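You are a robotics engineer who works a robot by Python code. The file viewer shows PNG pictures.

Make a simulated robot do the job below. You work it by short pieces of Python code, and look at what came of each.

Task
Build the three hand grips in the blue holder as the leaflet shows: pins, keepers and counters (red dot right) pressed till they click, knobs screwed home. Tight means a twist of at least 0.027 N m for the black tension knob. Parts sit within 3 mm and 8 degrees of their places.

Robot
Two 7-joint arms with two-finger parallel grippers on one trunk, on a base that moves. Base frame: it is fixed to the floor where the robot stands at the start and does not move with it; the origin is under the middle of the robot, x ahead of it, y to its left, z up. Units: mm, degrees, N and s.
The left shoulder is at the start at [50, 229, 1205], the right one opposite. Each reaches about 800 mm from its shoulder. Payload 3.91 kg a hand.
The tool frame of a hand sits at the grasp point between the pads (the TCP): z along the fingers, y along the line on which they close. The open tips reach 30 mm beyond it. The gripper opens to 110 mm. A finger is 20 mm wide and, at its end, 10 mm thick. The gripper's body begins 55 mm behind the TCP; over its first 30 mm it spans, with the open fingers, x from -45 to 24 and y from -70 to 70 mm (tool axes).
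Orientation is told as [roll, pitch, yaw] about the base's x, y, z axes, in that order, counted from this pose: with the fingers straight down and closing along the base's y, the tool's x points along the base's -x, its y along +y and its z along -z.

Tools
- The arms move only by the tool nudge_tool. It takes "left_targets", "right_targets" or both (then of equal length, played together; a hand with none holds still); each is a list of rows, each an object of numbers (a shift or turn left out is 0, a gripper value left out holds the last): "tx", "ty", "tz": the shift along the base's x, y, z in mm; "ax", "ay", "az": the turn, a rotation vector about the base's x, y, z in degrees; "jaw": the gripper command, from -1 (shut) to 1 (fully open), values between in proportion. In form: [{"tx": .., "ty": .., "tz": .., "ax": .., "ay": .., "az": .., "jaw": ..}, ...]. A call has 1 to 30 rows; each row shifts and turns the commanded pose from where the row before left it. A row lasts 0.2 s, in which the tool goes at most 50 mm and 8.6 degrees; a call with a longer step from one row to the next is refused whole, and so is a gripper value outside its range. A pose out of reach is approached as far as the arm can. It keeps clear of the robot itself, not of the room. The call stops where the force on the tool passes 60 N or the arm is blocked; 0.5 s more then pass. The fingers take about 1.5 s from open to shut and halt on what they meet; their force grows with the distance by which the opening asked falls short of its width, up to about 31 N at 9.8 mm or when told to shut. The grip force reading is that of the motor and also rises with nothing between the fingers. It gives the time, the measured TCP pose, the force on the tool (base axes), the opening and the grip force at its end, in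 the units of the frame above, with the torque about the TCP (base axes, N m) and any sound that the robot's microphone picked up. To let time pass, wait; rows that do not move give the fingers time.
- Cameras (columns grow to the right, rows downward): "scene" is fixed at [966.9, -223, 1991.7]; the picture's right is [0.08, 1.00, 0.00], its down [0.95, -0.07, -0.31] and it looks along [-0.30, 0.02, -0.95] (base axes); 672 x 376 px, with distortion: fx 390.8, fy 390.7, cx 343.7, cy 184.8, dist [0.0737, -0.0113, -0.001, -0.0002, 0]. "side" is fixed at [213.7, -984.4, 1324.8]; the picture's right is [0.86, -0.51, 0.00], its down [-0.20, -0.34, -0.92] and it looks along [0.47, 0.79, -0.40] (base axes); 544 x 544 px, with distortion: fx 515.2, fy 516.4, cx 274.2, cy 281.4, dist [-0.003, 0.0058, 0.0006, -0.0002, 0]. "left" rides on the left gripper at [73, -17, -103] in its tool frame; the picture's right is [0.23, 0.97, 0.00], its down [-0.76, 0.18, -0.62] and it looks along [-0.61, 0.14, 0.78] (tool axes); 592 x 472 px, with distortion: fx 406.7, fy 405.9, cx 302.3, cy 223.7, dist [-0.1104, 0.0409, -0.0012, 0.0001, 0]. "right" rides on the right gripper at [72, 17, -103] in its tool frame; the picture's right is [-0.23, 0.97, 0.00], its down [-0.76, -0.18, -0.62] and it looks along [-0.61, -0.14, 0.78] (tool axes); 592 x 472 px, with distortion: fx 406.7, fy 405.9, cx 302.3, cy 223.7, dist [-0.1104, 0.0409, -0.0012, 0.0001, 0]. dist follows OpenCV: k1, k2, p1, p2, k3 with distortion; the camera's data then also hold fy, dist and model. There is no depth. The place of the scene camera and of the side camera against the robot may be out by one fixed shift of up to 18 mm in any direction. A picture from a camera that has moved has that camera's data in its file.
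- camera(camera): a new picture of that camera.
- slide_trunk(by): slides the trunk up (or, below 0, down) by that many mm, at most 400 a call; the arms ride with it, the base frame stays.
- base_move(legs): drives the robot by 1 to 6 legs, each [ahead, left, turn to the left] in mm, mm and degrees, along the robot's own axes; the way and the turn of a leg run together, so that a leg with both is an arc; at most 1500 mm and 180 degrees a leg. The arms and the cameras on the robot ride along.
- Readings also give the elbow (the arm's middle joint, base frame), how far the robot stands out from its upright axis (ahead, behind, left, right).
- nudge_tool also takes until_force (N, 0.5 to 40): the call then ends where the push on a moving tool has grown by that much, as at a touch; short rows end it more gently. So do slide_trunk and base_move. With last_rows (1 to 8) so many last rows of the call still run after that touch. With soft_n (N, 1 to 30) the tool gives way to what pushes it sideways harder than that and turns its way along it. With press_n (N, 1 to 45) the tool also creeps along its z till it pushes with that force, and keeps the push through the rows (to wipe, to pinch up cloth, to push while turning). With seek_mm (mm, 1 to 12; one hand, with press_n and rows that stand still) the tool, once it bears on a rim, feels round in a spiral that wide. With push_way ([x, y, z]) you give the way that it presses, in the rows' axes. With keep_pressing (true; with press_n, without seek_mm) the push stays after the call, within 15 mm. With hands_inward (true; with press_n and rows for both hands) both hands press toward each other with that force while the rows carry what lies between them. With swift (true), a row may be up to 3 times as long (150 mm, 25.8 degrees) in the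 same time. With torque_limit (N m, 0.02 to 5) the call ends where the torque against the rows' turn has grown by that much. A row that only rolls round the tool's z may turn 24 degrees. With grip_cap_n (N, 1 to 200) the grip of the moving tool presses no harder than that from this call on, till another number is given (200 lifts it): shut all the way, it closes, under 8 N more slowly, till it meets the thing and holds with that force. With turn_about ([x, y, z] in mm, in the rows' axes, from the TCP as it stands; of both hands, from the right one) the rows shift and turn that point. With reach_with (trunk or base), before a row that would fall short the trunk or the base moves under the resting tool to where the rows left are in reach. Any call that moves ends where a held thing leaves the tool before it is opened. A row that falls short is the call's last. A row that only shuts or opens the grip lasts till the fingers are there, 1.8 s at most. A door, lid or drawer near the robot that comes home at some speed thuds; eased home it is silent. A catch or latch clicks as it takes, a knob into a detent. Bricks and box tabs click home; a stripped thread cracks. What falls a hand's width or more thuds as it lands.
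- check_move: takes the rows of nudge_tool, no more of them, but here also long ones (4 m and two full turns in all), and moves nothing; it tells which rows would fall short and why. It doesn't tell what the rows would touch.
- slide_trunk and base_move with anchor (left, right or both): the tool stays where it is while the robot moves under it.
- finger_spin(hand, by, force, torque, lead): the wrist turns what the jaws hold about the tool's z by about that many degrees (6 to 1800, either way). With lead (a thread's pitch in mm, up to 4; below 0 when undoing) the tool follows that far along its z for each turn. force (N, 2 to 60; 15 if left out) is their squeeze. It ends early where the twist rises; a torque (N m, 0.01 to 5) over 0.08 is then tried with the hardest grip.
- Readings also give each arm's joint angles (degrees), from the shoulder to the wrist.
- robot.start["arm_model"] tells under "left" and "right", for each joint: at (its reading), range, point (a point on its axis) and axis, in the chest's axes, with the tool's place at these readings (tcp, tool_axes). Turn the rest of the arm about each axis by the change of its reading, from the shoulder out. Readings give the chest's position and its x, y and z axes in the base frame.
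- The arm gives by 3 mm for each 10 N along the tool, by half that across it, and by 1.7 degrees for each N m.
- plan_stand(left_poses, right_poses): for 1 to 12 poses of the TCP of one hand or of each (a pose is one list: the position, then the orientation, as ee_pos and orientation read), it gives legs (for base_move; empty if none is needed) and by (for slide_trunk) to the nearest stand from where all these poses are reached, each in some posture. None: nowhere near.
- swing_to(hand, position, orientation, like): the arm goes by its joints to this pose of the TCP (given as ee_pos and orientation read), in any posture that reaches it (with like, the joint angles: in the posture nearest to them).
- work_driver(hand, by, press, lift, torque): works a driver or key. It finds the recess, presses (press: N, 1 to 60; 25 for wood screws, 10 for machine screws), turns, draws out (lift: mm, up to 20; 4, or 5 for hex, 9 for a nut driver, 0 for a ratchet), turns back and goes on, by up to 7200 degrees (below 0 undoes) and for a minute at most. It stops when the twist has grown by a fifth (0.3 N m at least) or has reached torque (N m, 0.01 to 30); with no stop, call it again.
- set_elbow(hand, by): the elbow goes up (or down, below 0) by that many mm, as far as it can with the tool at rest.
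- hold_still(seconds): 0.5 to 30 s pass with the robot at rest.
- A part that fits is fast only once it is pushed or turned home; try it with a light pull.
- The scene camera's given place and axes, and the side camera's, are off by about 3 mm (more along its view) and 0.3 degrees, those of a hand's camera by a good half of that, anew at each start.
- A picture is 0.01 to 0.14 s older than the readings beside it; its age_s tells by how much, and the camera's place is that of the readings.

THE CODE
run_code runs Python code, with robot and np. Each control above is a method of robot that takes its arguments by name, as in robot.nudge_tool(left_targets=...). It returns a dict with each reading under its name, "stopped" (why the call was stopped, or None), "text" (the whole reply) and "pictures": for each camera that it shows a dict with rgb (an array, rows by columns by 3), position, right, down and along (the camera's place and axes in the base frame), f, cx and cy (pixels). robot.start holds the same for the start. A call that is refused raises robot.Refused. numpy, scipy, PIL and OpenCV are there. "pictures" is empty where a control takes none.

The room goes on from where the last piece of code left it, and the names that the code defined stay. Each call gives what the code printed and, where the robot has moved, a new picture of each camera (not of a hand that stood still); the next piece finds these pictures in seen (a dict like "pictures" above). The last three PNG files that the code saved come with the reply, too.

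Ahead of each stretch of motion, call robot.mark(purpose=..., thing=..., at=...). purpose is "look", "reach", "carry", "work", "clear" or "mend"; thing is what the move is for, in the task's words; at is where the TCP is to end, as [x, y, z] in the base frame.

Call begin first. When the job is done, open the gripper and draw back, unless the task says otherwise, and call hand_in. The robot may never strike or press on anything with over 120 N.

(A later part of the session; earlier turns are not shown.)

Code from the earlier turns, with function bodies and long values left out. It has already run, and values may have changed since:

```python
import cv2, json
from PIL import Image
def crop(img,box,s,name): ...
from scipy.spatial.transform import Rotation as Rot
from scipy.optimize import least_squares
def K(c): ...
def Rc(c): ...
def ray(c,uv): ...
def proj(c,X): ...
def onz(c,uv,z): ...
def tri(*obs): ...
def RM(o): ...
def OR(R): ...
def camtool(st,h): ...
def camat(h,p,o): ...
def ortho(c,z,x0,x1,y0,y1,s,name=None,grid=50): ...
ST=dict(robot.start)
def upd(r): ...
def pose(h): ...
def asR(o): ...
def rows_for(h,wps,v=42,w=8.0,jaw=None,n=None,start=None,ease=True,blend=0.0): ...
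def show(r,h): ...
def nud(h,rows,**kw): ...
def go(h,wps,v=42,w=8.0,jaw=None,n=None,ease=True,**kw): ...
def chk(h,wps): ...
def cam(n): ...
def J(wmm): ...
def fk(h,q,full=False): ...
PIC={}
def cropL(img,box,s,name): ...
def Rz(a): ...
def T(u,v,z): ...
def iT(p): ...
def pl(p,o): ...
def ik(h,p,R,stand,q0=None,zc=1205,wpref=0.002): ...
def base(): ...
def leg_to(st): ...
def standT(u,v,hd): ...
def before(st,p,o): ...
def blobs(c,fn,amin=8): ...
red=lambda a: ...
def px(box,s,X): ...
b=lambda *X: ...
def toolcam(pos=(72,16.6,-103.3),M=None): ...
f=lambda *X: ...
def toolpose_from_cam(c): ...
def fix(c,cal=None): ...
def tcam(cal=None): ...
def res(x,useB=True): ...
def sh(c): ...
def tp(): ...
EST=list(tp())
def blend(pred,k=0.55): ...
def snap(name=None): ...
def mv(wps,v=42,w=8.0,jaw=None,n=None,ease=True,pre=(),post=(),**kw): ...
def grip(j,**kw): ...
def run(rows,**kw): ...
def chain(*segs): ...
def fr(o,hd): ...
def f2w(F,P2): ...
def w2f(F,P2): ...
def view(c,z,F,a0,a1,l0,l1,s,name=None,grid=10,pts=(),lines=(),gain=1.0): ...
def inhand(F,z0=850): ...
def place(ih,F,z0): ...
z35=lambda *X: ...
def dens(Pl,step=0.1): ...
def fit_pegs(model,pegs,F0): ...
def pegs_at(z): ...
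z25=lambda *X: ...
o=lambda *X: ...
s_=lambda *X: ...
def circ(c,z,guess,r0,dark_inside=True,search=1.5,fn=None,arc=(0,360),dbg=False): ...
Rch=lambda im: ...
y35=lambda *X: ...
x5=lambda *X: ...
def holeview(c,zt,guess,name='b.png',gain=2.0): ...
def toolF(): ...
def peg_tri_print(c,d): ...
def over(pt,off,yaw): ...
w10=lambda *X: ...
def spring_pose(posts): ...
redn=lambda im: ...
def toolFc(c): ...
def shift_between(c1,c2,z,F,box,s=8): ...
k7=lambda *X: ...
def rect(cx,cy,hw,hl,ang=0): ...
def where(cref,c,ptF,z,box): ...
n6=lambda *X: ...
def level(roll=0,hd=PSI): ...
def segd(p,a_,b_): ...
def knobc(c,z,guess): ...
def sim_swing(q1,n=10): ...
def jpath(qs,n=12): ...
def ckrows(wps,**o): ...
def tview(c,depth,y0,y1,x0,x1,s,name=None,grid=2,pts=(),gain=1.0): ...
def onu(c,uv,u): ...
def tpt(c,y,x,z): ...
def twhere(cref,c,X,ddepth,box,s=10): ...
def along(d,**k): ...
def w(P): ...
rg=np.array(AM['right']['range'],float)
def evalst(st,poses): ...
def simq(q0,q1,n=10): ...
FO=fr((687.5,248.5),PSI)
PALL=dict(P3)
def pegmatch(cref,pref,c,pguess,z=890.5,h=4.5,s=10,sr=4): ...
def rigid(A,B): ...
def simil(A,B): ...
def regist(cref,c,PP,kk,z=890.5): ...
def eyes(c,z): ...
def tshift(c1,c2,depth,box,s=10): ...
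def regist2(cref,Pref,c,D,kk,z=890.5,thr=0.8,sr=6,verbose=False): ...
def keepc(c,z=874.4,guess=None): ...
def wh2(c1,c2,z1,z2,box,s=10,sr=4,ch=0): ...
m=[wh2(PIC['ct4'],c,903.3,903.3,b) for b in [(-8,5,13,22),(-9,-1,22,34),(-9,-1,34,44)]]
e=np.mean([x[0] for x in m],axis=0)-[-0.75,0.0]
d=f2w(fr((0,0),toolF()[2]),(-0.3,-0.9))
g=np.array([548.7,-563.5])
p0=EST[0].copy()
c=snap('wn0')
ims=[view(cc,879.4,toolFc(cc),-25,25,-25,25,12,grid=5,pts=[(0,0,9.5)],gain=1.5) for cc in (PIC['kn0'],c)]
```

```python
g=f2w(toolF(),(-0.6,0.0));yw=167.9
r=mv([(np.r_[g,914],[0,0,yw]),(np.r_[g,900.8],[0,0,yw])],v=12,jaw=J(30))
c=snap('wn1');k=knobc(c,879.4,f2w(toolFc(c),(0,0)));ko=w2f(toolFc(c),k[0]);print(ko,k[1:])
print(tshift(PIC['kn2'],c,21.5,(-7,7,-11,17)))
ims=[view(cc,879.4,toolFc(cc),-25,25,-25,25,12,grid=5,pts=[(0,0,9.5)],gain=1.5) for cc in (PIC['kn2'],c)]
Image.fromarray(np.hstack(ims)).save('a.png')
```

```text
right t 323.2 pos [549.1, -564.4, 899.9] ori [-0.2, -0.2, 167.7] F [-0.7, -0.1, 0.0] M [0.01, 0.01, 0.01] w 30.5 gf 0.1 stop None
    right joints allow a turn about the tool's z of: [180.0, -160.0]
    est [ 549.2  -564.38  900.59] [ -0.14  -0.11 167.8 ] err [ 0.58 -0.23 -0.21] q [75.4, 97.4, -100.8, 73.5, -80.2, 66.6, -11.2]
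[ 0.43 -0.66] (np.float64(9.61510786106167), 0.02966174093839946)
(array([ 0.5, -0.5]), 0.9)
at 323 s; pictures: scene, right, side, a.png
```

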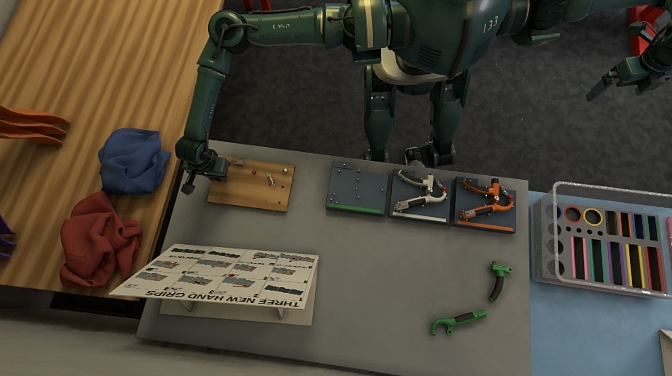

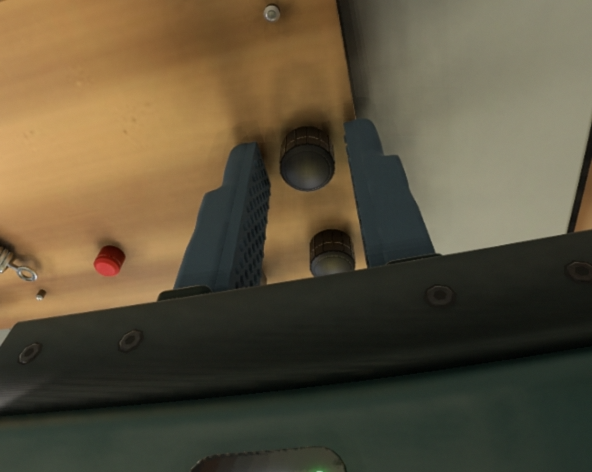

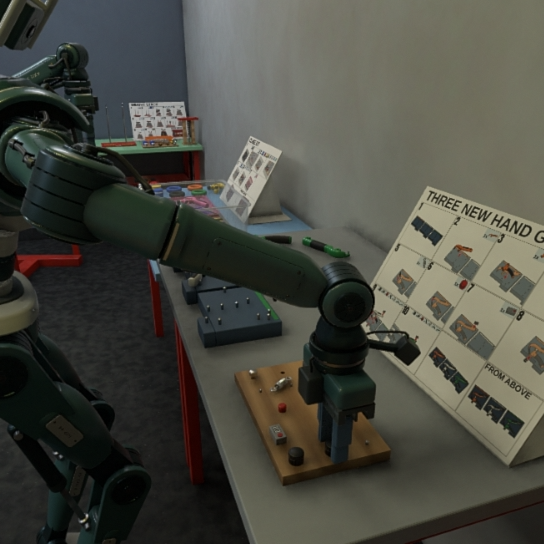

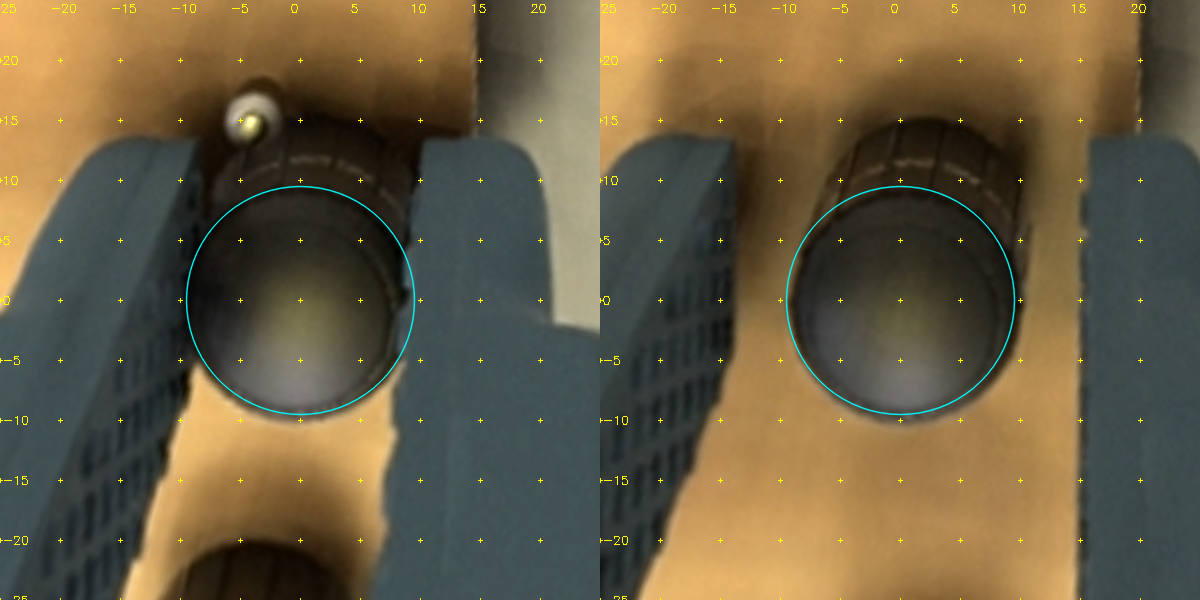

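```python
d=f2w(fr((0,0),toolF()[2]),(0.2,-0.45))
r=run([dict(tx=float(d[0]),ty=float(d[1]),jaw=J(30)),dict(jaw=-1.)])
c=snap('wn2');print(tshift(PIC['kn2'],c,21.5,(-6,6,-11,17)),EST[0][2]-865.5)
PWt=iT(np.r_[646.3,62.6,0]);print('white pivot in table frame',PWt)
K2=standT(20,PWt[1]-87,28);print(K2,leg_to(K2))
pre=T(490,PWt[1],897)
def simq2(qs,st,n=8,zc=1205):
    for qa,qb in zip(qs[:-1],qs[1:]):
        for t in np.linspace(0,1,n+1):
            q=np.array(qa)+t*(np.array(qb)-qa);p,R,pts,_=fk('right',q,True);W=lambda x:iT(Rz(st[2])@x+[st[0],st[1],zc])
            print(round(t,2),'tip',np.round(W(p+R@[0,0,36])),'cam',np.round(W(p+R@[72,16,-103])),'wrist',np.round(W(pts[5])),'elbow',np.round(W(pts[3])))
qa=ik('right',EST[0]+[0,0,70],EST[1],base(),q0=ST['right_joint angles'])[0];print(qa)
qA,e,_=ik('right',pre,level(),K2,q0=[0,10,-45,101,-82,-74,-94]);print(qA,e)
simq2([qa,qA],K2)
qB,e,_=ik('right',pre,level(),K2,q0=[0,10,-45,101,98,74,86]);print(qB,e)
simq2([qa,qB],K2)
```

```text
right t 324.1 pos [547.8, -564.6, 899.7] ori [-0.3, 0.3, 167.7] F [0.1, 0.4, 0.1] M [-0.01, 0.03, 0.01] w 18.7 gf 31.0 stop None
    right joints allow a turn about the tool's z of: [180.0, -160.0]
    est [ 548.32 -564.98  900.09] [ -0.24   0.08 167.76] err [-0.39 -0.5  -0.5 ] q [75.2, 97.8, -101.0, 73.9, -80.0, 65.8, -11.3]
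(array([-0.3, -0.1]), 0.89) 34.59455508517044
white pivot in table frame [618.82 196.69   0.  ]
[np.float64(42.547825180710824), np.float64(103.05647516602119), 15.9] [-201.12496661059268, 36.648860214367375, 13.2]
[ 43.92 102.86 -65.6   76.95 -75.38  72.05 -11.19]
[  2.31   9.9  -45.11  99.02 -80.33 -73.89 -93.72] 0.0004084403687283425
0.0 tip [ 577. -362.  934.] cam [ 651. -362. 1073.] wrist [ 577. -363. 1160.] elbow [ 289. -353. 1248.]
0.12 tip [ 641. -243.  864.] cam [ 684. -243. 1016.] wrist [ 600. -282. 1083.] elbow [ 330. -336. 1202.]
0.25 tip [ 668. -108.  816.] cam [ 678. -128.  972.] wrist [ 597. -198. 1011.] elbow [ 356. -313. 1150.]
0.38 tip [664.  23. 798.] cam [643. -29. 945.] wrist [ 570. -116.  949.] elbow [ 367. -283. 1094.]
0.5 tip [642. 132. 808.] cam [593.  49. 933.] wrist [525. -38. 902.] elbow [ 362. -250. 1039.]
0.62 tip [614. 203. 838.] cam [536. 105. 933.] wrist [469.  34. 873.] elbow [ 342. -213.  989.]
0.75 tip [588. 234. 872.] cam [480. 143. 941.] wrist [408.  98. 864.] elbow [ 308. -174.  946.]
0.88 tip [562. 228. 894.] cam [429. 167. 954.] wrist [350. 152. 873.] elbow [ 264. -133.  916.]
1.0 tip [526. 197. 897.] cam [387. 181. 969.] wrist [300. 197. 897.] elbow [214. -91. 898.]
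[ -0.49   6.93 -41.1   99.02  96.4   69.75  85.67] 0.0003553389206485324
0.0 tip [ 577. -362.  934.] cam [ 651. -362. 1073.] wrist [ 577. -363. 1160.] elbow [ 289. -353. 1248.]
0.12 tip [ 562. -176.  885.] cam [ 658. -247.  988.] wrist [ 601. -279. 1082.] elbow [ 331. -336. 1201.]
0.25 tip [519. -16. 893.] cam [ 624. -130.  918.] wrist [ 597. -194. 1008.] elbow [ 357. -311. 1146.]
0.38 tip [479.  98. 944.] cam [562. -19. 877.] wrist [ 569. -110.  946.] elbow [ 367. -281. 1088.]
0.5 tip [ 469.  160. 1007.] cam [489.  75. 876.] wrist [522. -32. 899.] elbow [ 359. -246. 1032.]
0.62 tip [ 490.  180. 1047.] cam [428. 142. 907.] wrist [465.  40. 872.] elbow [ 335. -209.  980.]
0.75 tip [ 524.  178. 1039.] cam [395. 176. 950.] wrist [404. 102. 863.] elbow [ 297. -169.  939.]
0.88 tip [544. 178. 982.] cam [387. 184. 976.] wrist [347. 154. 873.] elbow [ 249. -127.  910.]
1.0 tip [526. 197. 897.] cam [387. 181. 969.] wrist [300. 197. 897.] elbow [194. -85. 896.]
at 324 s; pictures: scene, right, side
```

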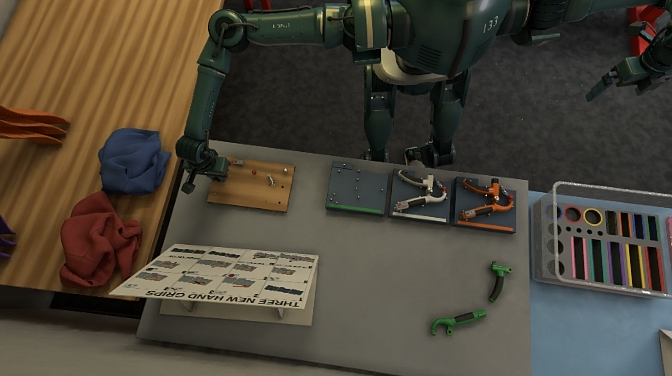

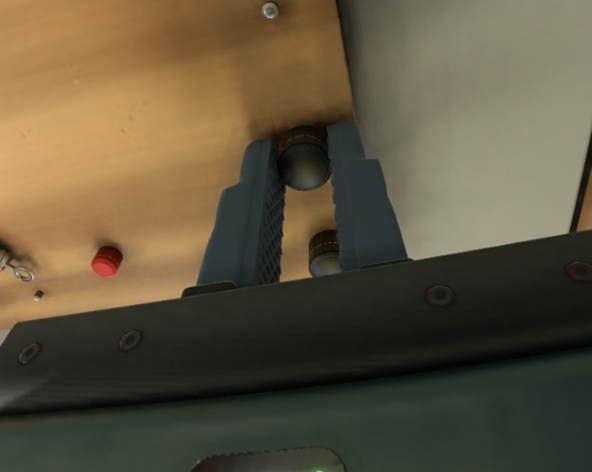

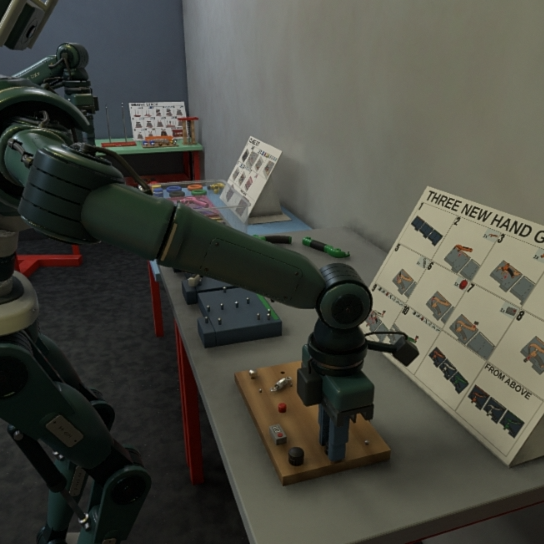

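```python
from scipy.optimize import minimize
def bez(qs,n):
    qs=[np.array(q,float) for q in qs];out=[]
    for t in np.linspace(0,1,n+1):
        P=qs
        while len(P)>1: P=[a+(b-a)*t for a,b in zip(P[:-1],P[1:])]
        out.append(P[0])
    return out
def ptsq(q,st,zc=1205):
    p,R,pts,_=fk('right',q,True);W=lambda x:iT(Rz(st[2])@x+[st[0],st[1],zc])
    return W(p+R@[0,0,36]),W(p+R@[72,16,-103]),W(pts[5]),W(pts[3]),W(p+R@[0,0,-70]),R
def plan(qa,qb,st,n=14):
    def cost(x):
        qs=bez([qa,x[:7],x[7:],qb],n);P=[ptsq(q,st) for q in qs];c=0
        for i in range(n):
            c+=np.sqrt(np.sum((P[i+1][0]-P[i][0])**2)+ (5*np.degrees(Rot.from_matrix(P[i+1][5]@P[i][5].T).magnitude()))**2)
            c+=0.002*np.sum((qs[i+1]-qs[i])**2)*n
        for i in range(1,n):
            for k,(du,dz) in {0:(25,35),1:(60,70),2:(70,80),3:(70,80),4:(75,85)}.items():
                q=P[i][k];pen=min(q[0]-(537-du),(915+dz)-q[2]);c+=0.3*max(pen,0)**2
            m=np.minimum(qs[i]-rg[:,0],rg[:,1]-qs[i]);c+=np.sum(np.maximum(15-m,0)**2)
        return c
    x0=np.r_[qa+(qb-qa)/3,qa+2*(qb-qa)/3]
    s=minimize(cost,x0,method='L-BFGS-B',options=dict(maxiter=60,eps=1e-2));return s.x.reshape(2,7),s.fun
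import time;t0=time.time()
qa=ik('right',EST[0]+[0,0,100],EST[1],base(),q0=[75,99,-97,76,-83,73,-10])[0];print(qa)
qa=ik('right',EST[0]+[0,0,100],EST[1],base(),q0=[75,99,-97,76,-83,73,-10])[0]
qa0=np.array([80,103,-90,78,-87,82,-9.])
for q_end in (qA,qB):
    X,f=plan(qa0,q_end,K2);print(np.round(X),f,time.time()-t0)
    for q in bez([qa0,X[0],X[1],q_end],10):
        P=ptsq(q,K2);print(np.round(q),*[np.round(x) for x in P[:4]])
```

```text
[ 44.71 104.43 -61.84  77.53 -75.94  76.67 -10.93]
[[  23.  134.  -56.  110.  -29.   22.   -8.]
 [  41.   82.  -86.  167.  -17. -114.  -87.]] 1085.7643868956404 12.199517726898193
[ 80. 103. -90.  78. -87.  82.  -9.] [ 565. -374.  942.] [ 641. -372. 1080.] [ 569. -369. 1168.] [ 272. -363. 1214.]
[ 65. 110. -82.  88. -71.  62. -11.] [ 583. -320.  954.] [ 625. -345. 1103.] [ 534. -360. 1171.] [ 243. -369. 1244.]
[ 54. 112. -76.  99. -58.  39. -17.] [ 616. -236.  973.] [ 621. -284. 1122.] [ 518. -315. 1160.] [ 241. -365. 1268.]
[ 46. 110. -73. 109. -48.  14. -26.] [ 637. -144.  986.] [ 608. -214. 1124.] [ 501. -254. 1130.] [ 258. -360. 1272.]
[ 39. 105. -71. 119. -41. -10. -37.] [640. -66. 993.] [ 581. -148. 1114.] [ 476. -187. 1092.] [ 286. -353. 1255.]
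[ 34.  95. -70. 126. -38. -34. -49.] [627.  -6. 995.] [ 544.  -90. 1099.] [ 443. -121. 1057.] [ 318. -343. 1217.]
[ 30.  83. -69. 130. -38. -54. -61.] [606.  42. 995.] [ 503.  -36. 1085.] [ 406.  -58. 1029.] [ 346. -322. 1159.]
[ 26.  68. -66. 130. -43. -69. -72.] [583.  85. 992.] [ 466.   16. 1071.] [ 373.    4. 1006.] [ 361. -286. 1087.]
[ 20.  50. -62. 126. -51. -79. -82.] [563. 125. 985.] [ 434.   67. 1054.] [345.  68. 983.] [ 350. -232. 1009.]
[ 12.  31. -55. 116. -63. -81. -90.] [547. 162. 961.] [ 410.  122. 1026.] [323. 136. 953.] [ 302. -164.  939.]
[  2.  10. -45.  99. -80. -74. -94.] [526. 197. 897.] [387. 181. 969.] [300. 197. 897.] [214. -91. 898.]
[[ 47. 102. -53.  72. -44. 117.  22.]
 [  5. 129. -96. 120.  20.  95.  82.]] 1802.6617634564127 25.359809160232544
[ 80. 103. -90.  78. -87.  82.  -9.] [ 565. -374.  942.] [ 641. -372. 1080.] [ 569. -369. 1168.] [ 272. -363. 1214.]
[ 70. 103. -81.  78. -73.  91.   1.] [ 528. -334.  960.] [ 624. -371. 1079.] [ 569. -371. 1179.] [ 273. -362. 1226.]
[ 59. 104. -76.  80. -59.  97.  12.] [ 485. -288.  973.] [ 595. -358. 1060.] [ 565. -365. 1170.] [ 273. -361. 1239.]
[ 49. 105. -73.  84. -43. 100.  24.] [ 442. -235.  986.] [ 557. -332. 1030.] [ 557. -349. 1143.] [ 277. -358. 1250.]
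[ 39. 104. -72.  89. -26. 100.  37.] [ 406. -176. 1000.] [ 511. -294.  995.] [ 544. -325. 1099.] [ 287. -353. 1253.]
[ 29. 101. -72.  94.  -8.  99.  49.] [ 386. -112. 1017.] [ 458. -240.  961.] [ 522. -291. 1041.] [ 305. -347. 1242.]
[ 21.  93. -71.  99.  11.  95.  60.] [ 389.  -48. 1031.] [ 406. -172.  937.] [ 487. -243.  975.] [ 323. -340. 1207.]
[ 13.  82. -69. 102.  31.  90.  70.] [ 417.   11. 1035.] [365. -90. 926.] [ 439. -175.  908.] [ 333. -327. 1144.]
[  7.  64. -64. 104.  52.  84.  77.] [ 462.   64. 1015.] [345.   2. 931.] [382. -77. 857.] [ 322. -295. 1055.]
[  2.  39. -55. 103.  74.  77.  83.] [508. 118. 968.] [353.  96. 950.] [329.  54. 847.] [ 277. -222.  956.]
[ -0.   7. -41.  99.  96.  70.  86.] [526. 197. 897.] [387. 181. 969.] [300. 197. 897.] [194. -85. 896.]
at 324 s; pictures: none, as the robot has not moved
```

```python
KF2=EST[0][2]-865.5+0.5
robot.mark(purpose='carry', thing='black tension knob for the white grip', at=[float(x) for x in T(534,PWt[1],893)])
r=mv([(EST[0]+[0,0,85],[0,0,167.9])])
r=upd(robot.base_move(legs=[leg_to(K2)]));show(r,'right');print(base());EST[:]=list(tp())
q0=np.array(ST['right_joint angles']);print(q0,ST['chest position'])
qA,e,_=ik('right',pre,level(),base(),q0=qA)
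XA=np.array([[23,134,-56,110,-29,22,-8],[41,82,-86,167,-17,-114,-87.]])
qs=bez([q0,XA[0],XA[1],qA],24)
b=base();ch=np.array(ST['chest position'])
wp=[(Rz(b[2])@fk('right',q)[0]+ch,Rz(b[2])@fk('right',q)[1]) for q in qs[2:-1]]+[(pre,level())]
rows,txt=ckrows(wp);print(len(rows),txt)
print(np.round([iT(p+R@[0,0,36]) for p,R in wp[::3]]))
```

```text
right t 325.3 pos [548.3, -565.6, 985.9] ori [-0.1, -0.1, 167.7] F [0.3, 0.4, -0.7] M [0.0, -0.01, -0.03] w 18.7 gf 30.8 stop None
    right joints allow a turn about the tool's z of: [180.0, -160.0]
    est [ 548.13 -565.06  985.49] [ -0.09  -0.08 167.79] err [-0.2  -0.09  0.39] q [84.0, 102.2, -91.5, 78.2, -87.1, 83.2, -9.3]
right t 327.2 pos [487.6, -474.6, 984.3] ori [0.3, 0.2, -179.2] F [0.2, -0.1, 0.0] M [0.01, -0.01, 0.01] w 18.7 gf 30.8 stop None
[ 46.7 101.2  16.1]
[ 84.  102.5 -91.5  78.7 -87.5  82.7  -9. ] [44.8, 103.1, 1205.4]
18 every row is in reach
[[ 587. -319.  955.]
 [ 623. -218.  978.]
 [ 642. -108.  992.]
 [ 635.  -23.  996.]
 [ 610.   40.  995.]
 [ 581.   92.  991.]
 [ 556.  140.  978.]
 [ 535.  184.  931.]]
at 327 s; pictures: scene, right, left, side
```

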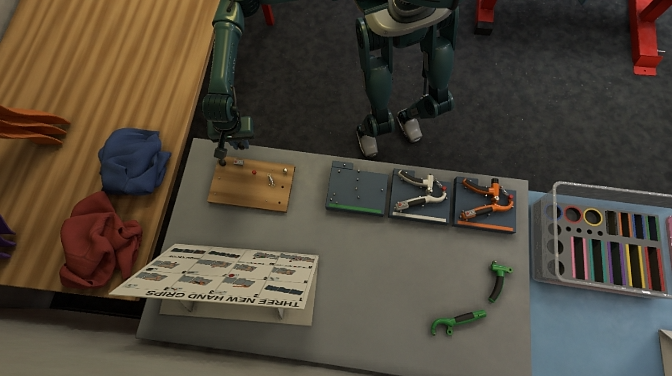

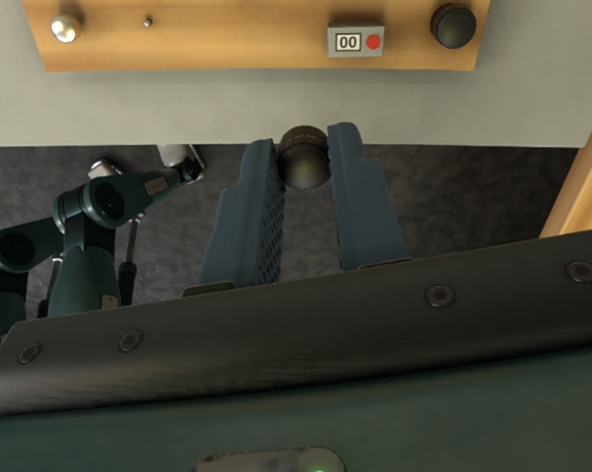

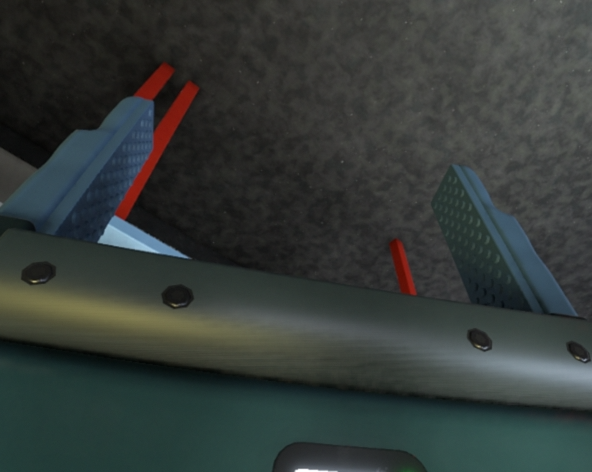

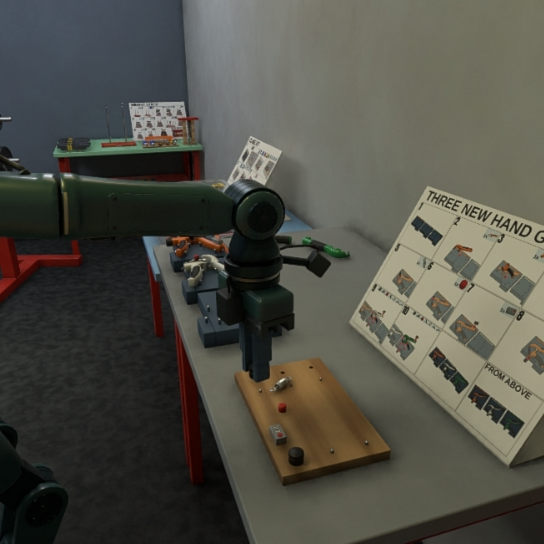

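```python
rows,txt=ckrows(wp,v=36);print(len(rows),txt)
r=run(rows+[{}])
c=snap('wn3');print(iT(EST[0]),iT(PIC['kn4']['tp'][0]),iT(PIC['kn5']['tp'][0]),iT(PIC['kn6']['tp'][0]))
Image.fromarray(np.hstack([PIC['kn4']['rgb'],c['rgb']])).save('a.png')
```

```text
20 every row is in reach
right t 333.3 pos [519.8, 89.7, 898.7] ori [-65.4, 89.8, 102.6] F [0.5, 0.7, 0.4] M [0.03, 0.0, -0.01] w 18.7 gf 30.7 stop None
    right joints allow a turn about the tool's z of: [260.0, -100.0]
    est [519.96  89.57 897.56] [-44.57  89.9  123.36] err [-0.38 -0.03  0.56] q [20.1, 21.0, -68.7, 99.0, -63.4, -94.4, -87.0]
Traceback (most recent call last):
  File "code153", line 3, in <module>
    c=snap('wn3');print(iT(EST[0]),iT(PIC['kn4']['tp'][0]),iT(PIC['kn5']['tp'][0]),iT(PIC['kn6']['tp'][0]))
  File "code19", line 11, in snap
    c=cam('right');t=tcam();p,R=EST
                     ~~~~^^
  File "code16", line 14, in tcam
    return toolcam(NOMP+cal[:3],NOMM@Rot.from_rotvec(cal[3:],degrees=True).as_matrix().T)
  File "code15", line 3, in toolcam
    c=dict(P['right']);c['position']=np.array(pos,float);M=CT['right'][1] if M is None else M
           ~^^^^^^^^^
TypeError: tuple indices must be integers or slices, not str
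at 333 s; pictures: scene, right, side
```

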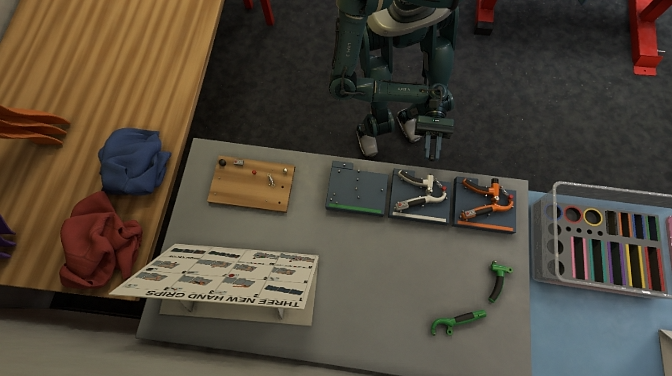

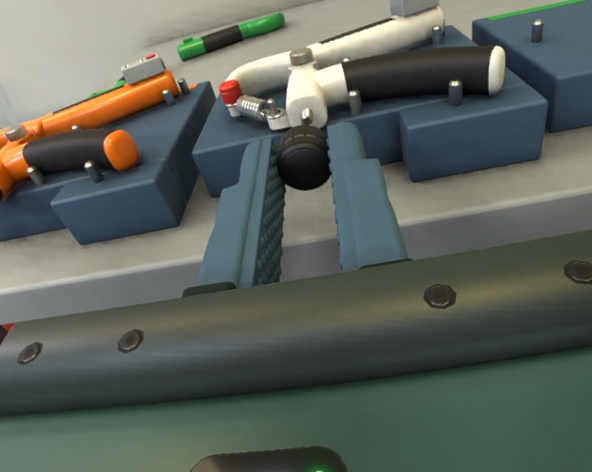

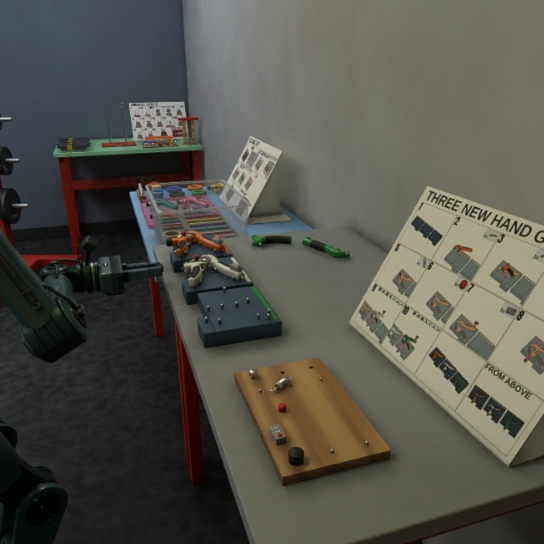

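```python
P={'right':dict(PIC['wn2'])}
c=snap('wn3');print(iT(EST[0]),[np.round(iT(PIC[k]['tp'][0]),1) for k in ('kn3','kn4','kn5','kn6')])
Image.fromarray(np.hstack([PIC['kn4']['rgb'],c['rgb']])).save('a.png')
ims=[]
for cc in (PIC['kn4'],c):
    dep=564.8-iT(cc['tp'][0])[0];ims.append(tview(cc,dep,-20,20,-20,20,15,grid=2,pts=[(0,0,3)])[0])
Image.fromarray(np.hstack(ims)).save('b.png')
```

```text
[489.63 196.57 897.56] [array([467.9, 385.5, 899.6]), array([500.6, 389.6, 893.4]), array([524.5, 388.2, 892.5]), array([534.9, 388. , 893.3])]
at 333 s; pictures: a.png, b.png
```

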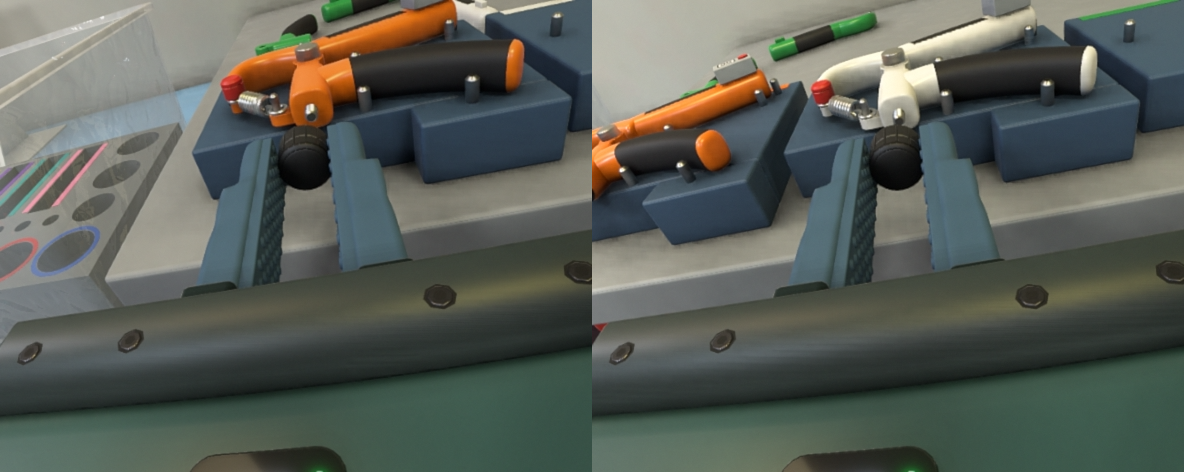

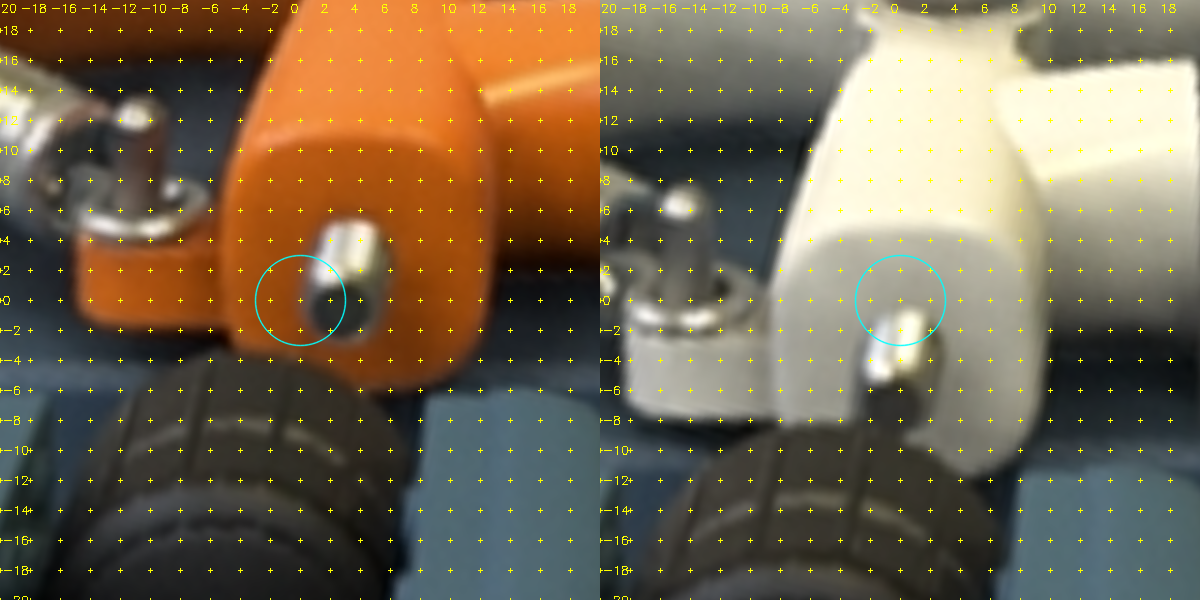

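```python
def reg3(cref,c,Xs,D,h=5,sr=6,thr=0.8,s=8,verbose=True,ch=2):
    """place of picture c's tool in the frame of cref, from patches at 3D points Xs (cref frame); D = rough shift of the scene"""
    c2=dict(c);obs=[];d=-np.array(D,float)
    for it in range(2):
        c2['position']=c['position']+d;c2['tp']=(c['tp'][0]+d,c['tp'][1]);obs=[]
        for X in Xs:
            d1=cref['tp'][1].T@(X-cref['tp'][0]);d2=c2['tp'][1].T@(X-c2['tp'][0])
            g1=tview(cref,d1[2],d1[1]-h,d1[1]+h,d1[0]-h,d1[0]+h,s,grid=0)[0][...,ch].astype(np.float32)
            g2=tview(c2,d2[2],d2[1]-h-sr,d2[1]+h+sr,d2[0]-h-sr,d2[0]+h+sr,s,grid=0)[0][...,ch].astype(np.float32)
            m=cv2.matchTemplate(g2,g1,cv2.TM_CCOEFF_NORMED);_,mx,_,l=cv2.minMaxLoc(m)
            if mx>thr and g1.std()>3: obs.append((X,proj(c2,tpt(c2,d2[1]+l[0]/s-sr,d2[0]-(l[1]/s-sr),d2[2])),mx))
        def f(x):
            cc=dict(c);cc['position']=c['position']+x;return np.concatenate([proj(cc,X)-uv for X,uv,_ in obs])
        so=least_squares(f,d,loss='soft_l1',f_scale=0.5);d=so.x
    if verbose: print('  n',len(obs),'res px',np.round(np.abs(so.fun).reshape(-1,2).max(1),1))
    c2['position']=c['position']+d;c2['tp']=(c['tp'][0]+d,c['tp'][1]);return c2
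c4=PIC['kn4']
XS=[np.r_[PALL['snN'],890.0],np.r_[PALL['seN'],890.0],np.r_[f2w(FO,(-3.8*0+np.array([0,0])),) if False else (687.5,248.5),905.0],np.r_[683.5,292.5,897.0]]
XS+=[onz(c4,uv,881.5) for uv in ([193,151],[414,123],[569,99],[410,107])]+[onz(c4,uv,850.5) for uv in ([214,197],[425,182],[562,162])]
DWH=np.array([-41.3,-186.3,0])
o5=reg3(c4,PIC['kn5'],XS,np.zeros(3));o6=reg3(c4,PIC['kn6'],XS,np.zeros(3));w3=reg3(c4,PIC['wn3'],XS,DWH)
print([np.round(iT(x['tp'][0]),2) for x in (c4,o5,o6,w3)])
ims=[]
for cc in (c4,w3):
    dep=564.8-iT(cc['tp'][0])[0];q=cc['tp'][1].T@(T(564.8,387,893)-cc['tp'][0]);im=tview(cc,dep,q[1]-15,q[1]+15,q[0]-10,q[0]+20,20,grid=0)[0]
    for i in range(0,600,40): im[i,::4]=(255,255,0);im[::4,i]=(255,255,0)
    ims.append(im)
Image.fromarray(np.hstack(ims)).save('b.png')
```

```text
n 11 res px [0.1 0.6 0.4 0.5 0.5 0.2 2.2 0.7 2.  0.5 4.9]
  n 9 res px [0.4 0.4 2.6 1.6 0.7 0.3 1.8 2.2 0.3]
  n 7 res px [0.3 0.2 0.3 0.3 0.5 0.  0. ]
[array([500.61, 389.63, 893.44]), array([523.49, 387.09, 893.09]), array([534.73, 387.33, 893.27]), array([490.64, 385.97, 898.44])]
at 333 s; pictures: b.png
```

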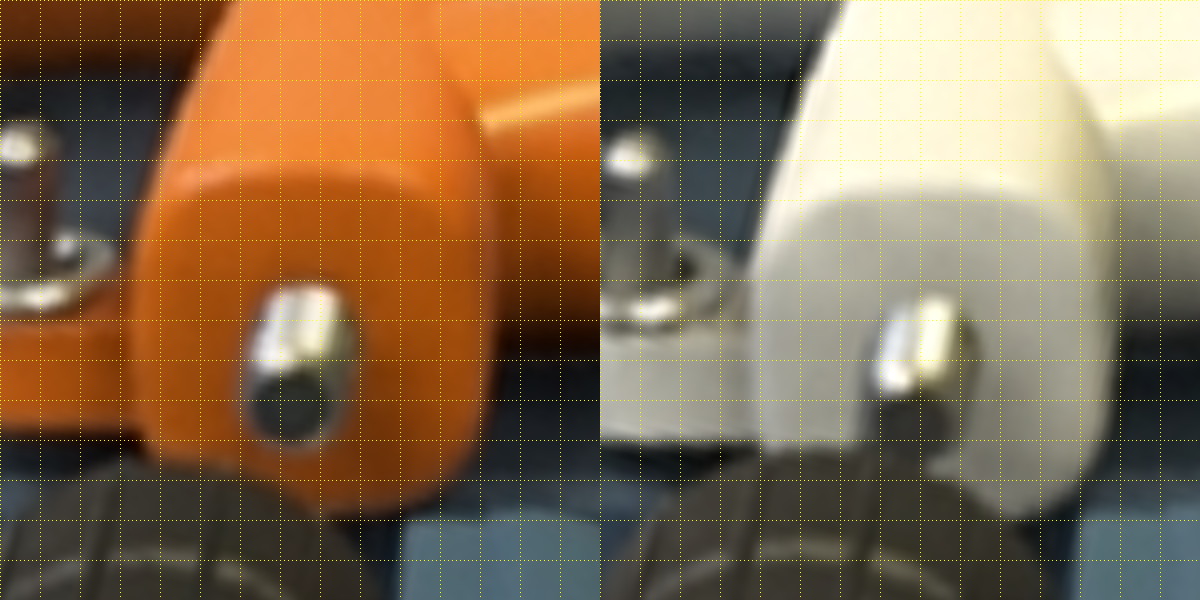

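```python
dl=np.array([523.3,386.3,892.9])-iT(w3['tp'][0]);print(dl)
p0=EST[0].copy()
r=mv([(p0+T(dl[0]*0.5,dl[1],dl[2]),level()),(p0+T(*dl),level())],v=12,post=[{}])
c=snap('wn4');DWH=c['tp'][0]-T(523.3,386.3,892.9)
w4=reg3(PIC['kn5'],c,XS,DWH);print(np.round(iT(w4['tp'][0]),2),'kn5 own',iT(PIC['kn5']['tp'][0]))
w4b=reg3(w3,c,XS,DWH);print('via the white look',np.round(iT(w4b['tp'][0]),2))
ims=[]
for cc in (PIC['kn5'],c):
    im=tview(cc,50,-22,22,-8,26,14,grid=2)[0];ims.append(im)
Image.fromarray(np.hstack(ims)).save('b.png')
```

```text
[32.66  0.33 -5.54]
right t 334.3 pos [551.2, 83.2, 892.8] ori [-68.5, 89.8, 99.4] F [-1.0, -0.4, 0.5] M [0.03, 0.04, 0.04] w 18.7 gf 31.0 stop None
    right joints allow a turn about the tool's z of: [260.0, -110.0]
    est [552.    83.09 892.66] [-58.69  89.88 109.21] err [0.03 0.04 0.64] q [22.2, 21.7, -66.6, 95.0, -60.9, -90.4, -84.8]
  n 9 res px [0.4 0.8 1.  0.4 3.1 0.7 0.7 0.5 3. ]
[524.43 387.74 892.71] kn5 own [524.54 388.16 892.53]
  n 11 res px [0.  0.3 0.3 0.3 0.3 1.  0.3 0.9 6.1 0.3 1.8]
via the white look [523.07 386.72 893.52]
at 334 s; pictures: scene, right, side, b.png
```

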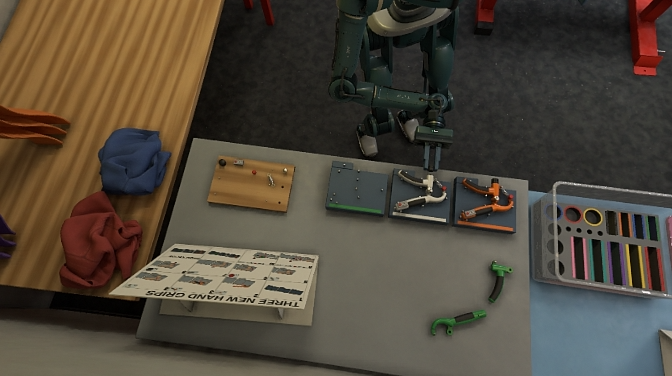

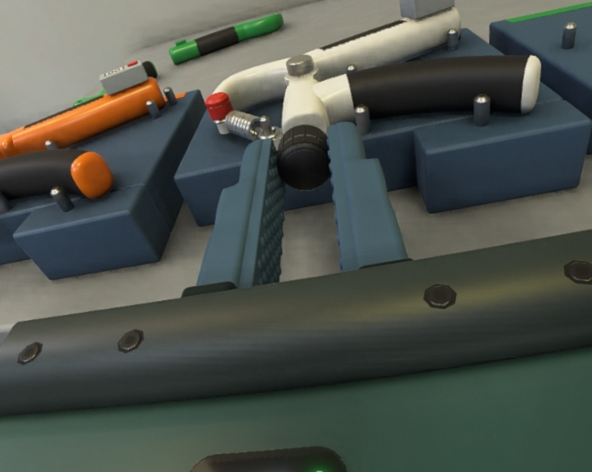

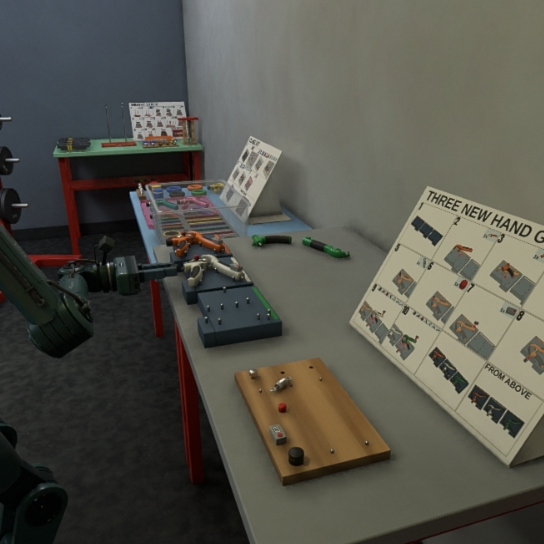

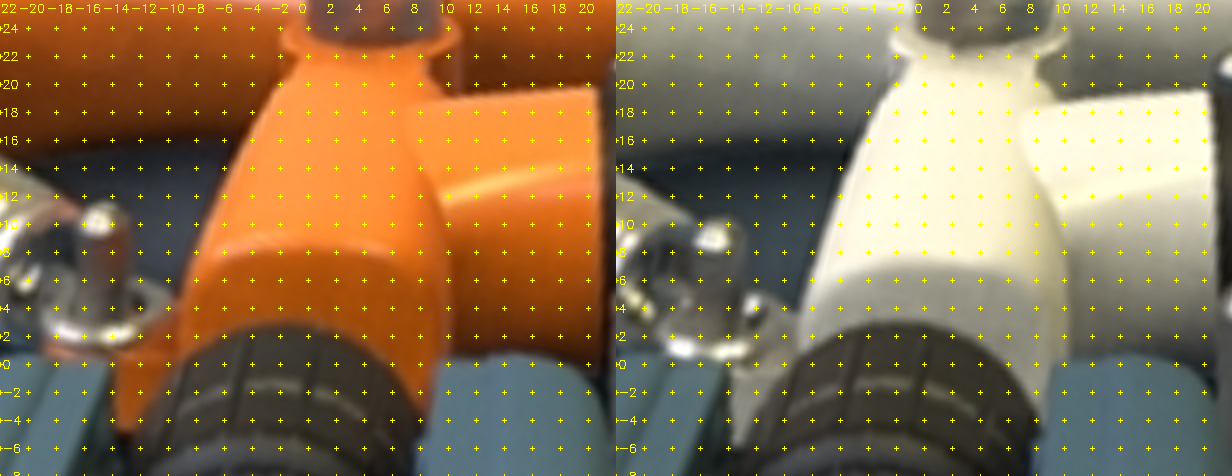

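```python
d=T(0,-0.5,-1.2);u0=iT(EST[0])[0]
robot.mark(purpose='work', thing='black tension knob for the white grip', at=[float(x) for x in EST[0]+T(14,-0.5,-1.2)])
r=run([dict(tx=float(d[0]),ty=float(d[1]),tz=float(d[2]))]+[along(2)]*3+[along(1.5)]*7,until_force=3)
c=snap('wn5');print('advance',iT(EST[0])[0]-u0)
w5=reg3(PIC['wn4'],c,[X+DWH for X in XS],np.zeros(3));print(np.round(iT(w5['tp'][0])-iT(PIC['wn4']['tp'][0]),2))
ims=[tview(cc,40,-22,22,-8,26,14,grid=2)[0] for cc in (PIC['kn6'],c)]
Image.fromarray(np.hstack(ims)).save('b.png')
```

```text
right t 337.1 pos [563.8, 81.2, 891.5] ori [-66.5, 89.9, 101.3] F [-0.9, 0.1, 1.0] M [-0.02, 0.0, -0.03] w 18.7 gf 31.0 stop stopped in row 11 (right hand): the force on the tool changed by as much as was asked; the commanded pose now lies on the row's line, as far along as the tool got
    right joints allow a turn about the tool's z of: [260.0, -140.0] | stopped in row 11 (right hand): the force on the tool changed by as much as was asked; the commanded pose now lies on the row's line, as far along as the tool got
    est [564.12  80.73 891.04] [-40.47  89.88 127.38] err [-3.93  1.51 -0.43] q [23.0, 21.9, -65.8, 93.5, -60.1, -88.8, -84.1]
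advance 12.341951450783995
  n 10 res px [ 0.3  0.6  0.7  0.9  0.3  0.2 19.4  0.8  0.4  0.3]
[12.07 -0.14 -1.74]
at 337 s; pictures: scene, right, side, b.png
```

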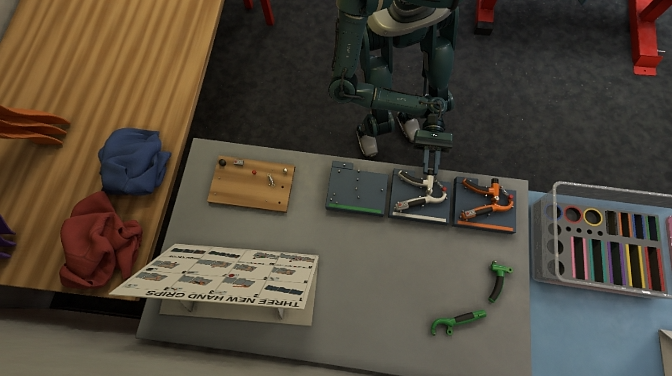

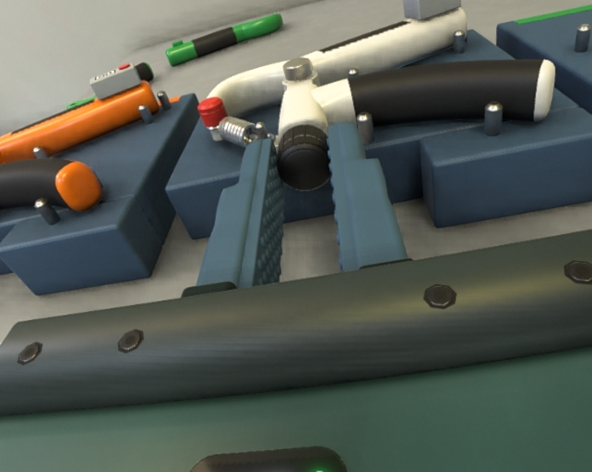

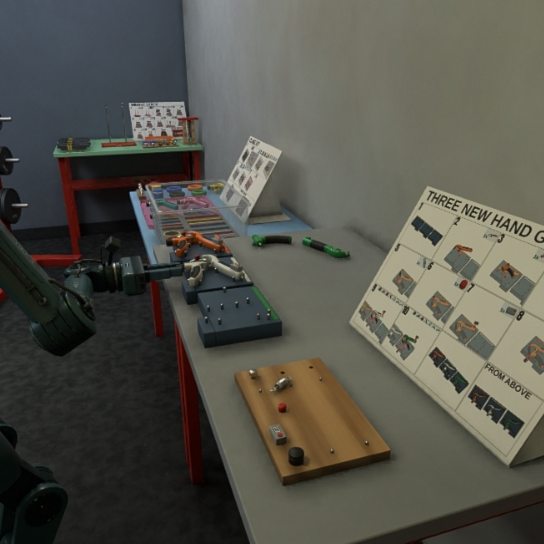

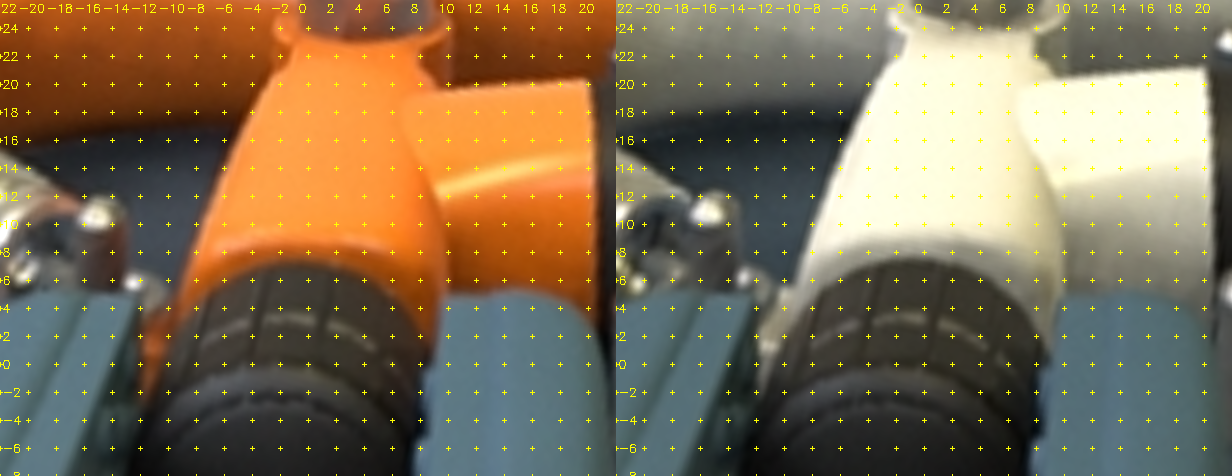

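```python
r=upd(robot.finger_spin(hand='right',by=1800,force=15,torque=0.04,lead=1.0))
print('\n'.join(l for l in r['text'].split('\n') if not l.startswith('left')))
EST[:]=list(tp());print(iT(EST[0]))
c=snap('wn6');cropL(c['rgb'],(230,50,400,220),5,'kd.png')
```

```text
time_s: 395.5
right_ee_pos: [563.8, 79.6, 891.8]
right_orientation: [90.1, -29.5, -102.7]
right_wrist_force: [0.0, 0.2, 0.0]
right_mean force: [0.07, -0.09, 0.11]
right_moment: [0.0, 0.05, 0.02]
right_grip_width: 30.8
right_grip_force: 0.1
right_joint angles: [2.9, 5.6, -35.6, 93.7, -82.5, -64.4, 147.4]
right_elbow: [190.7, -114.4, 897.2]
trunk travel left (down, up): [-427.0, 76.0]
robot x, y, heading: [46.2, 101.2, 16.1]
stands out: [530.0, 295.0, 601.0, 310.0]
chest position: [44.6, 103.0, 1205.4]
chest axes: [[0.9618, 0.2737, 0.0], [-0.2737, 0.9618, 0.0], [0.0, 0.0, 1.0]]
fingers rolled: 1140.0
strokes: 7
[534.11 195.79 892.31]
at 396 s; pictures: scene, right, side, kd.png
```

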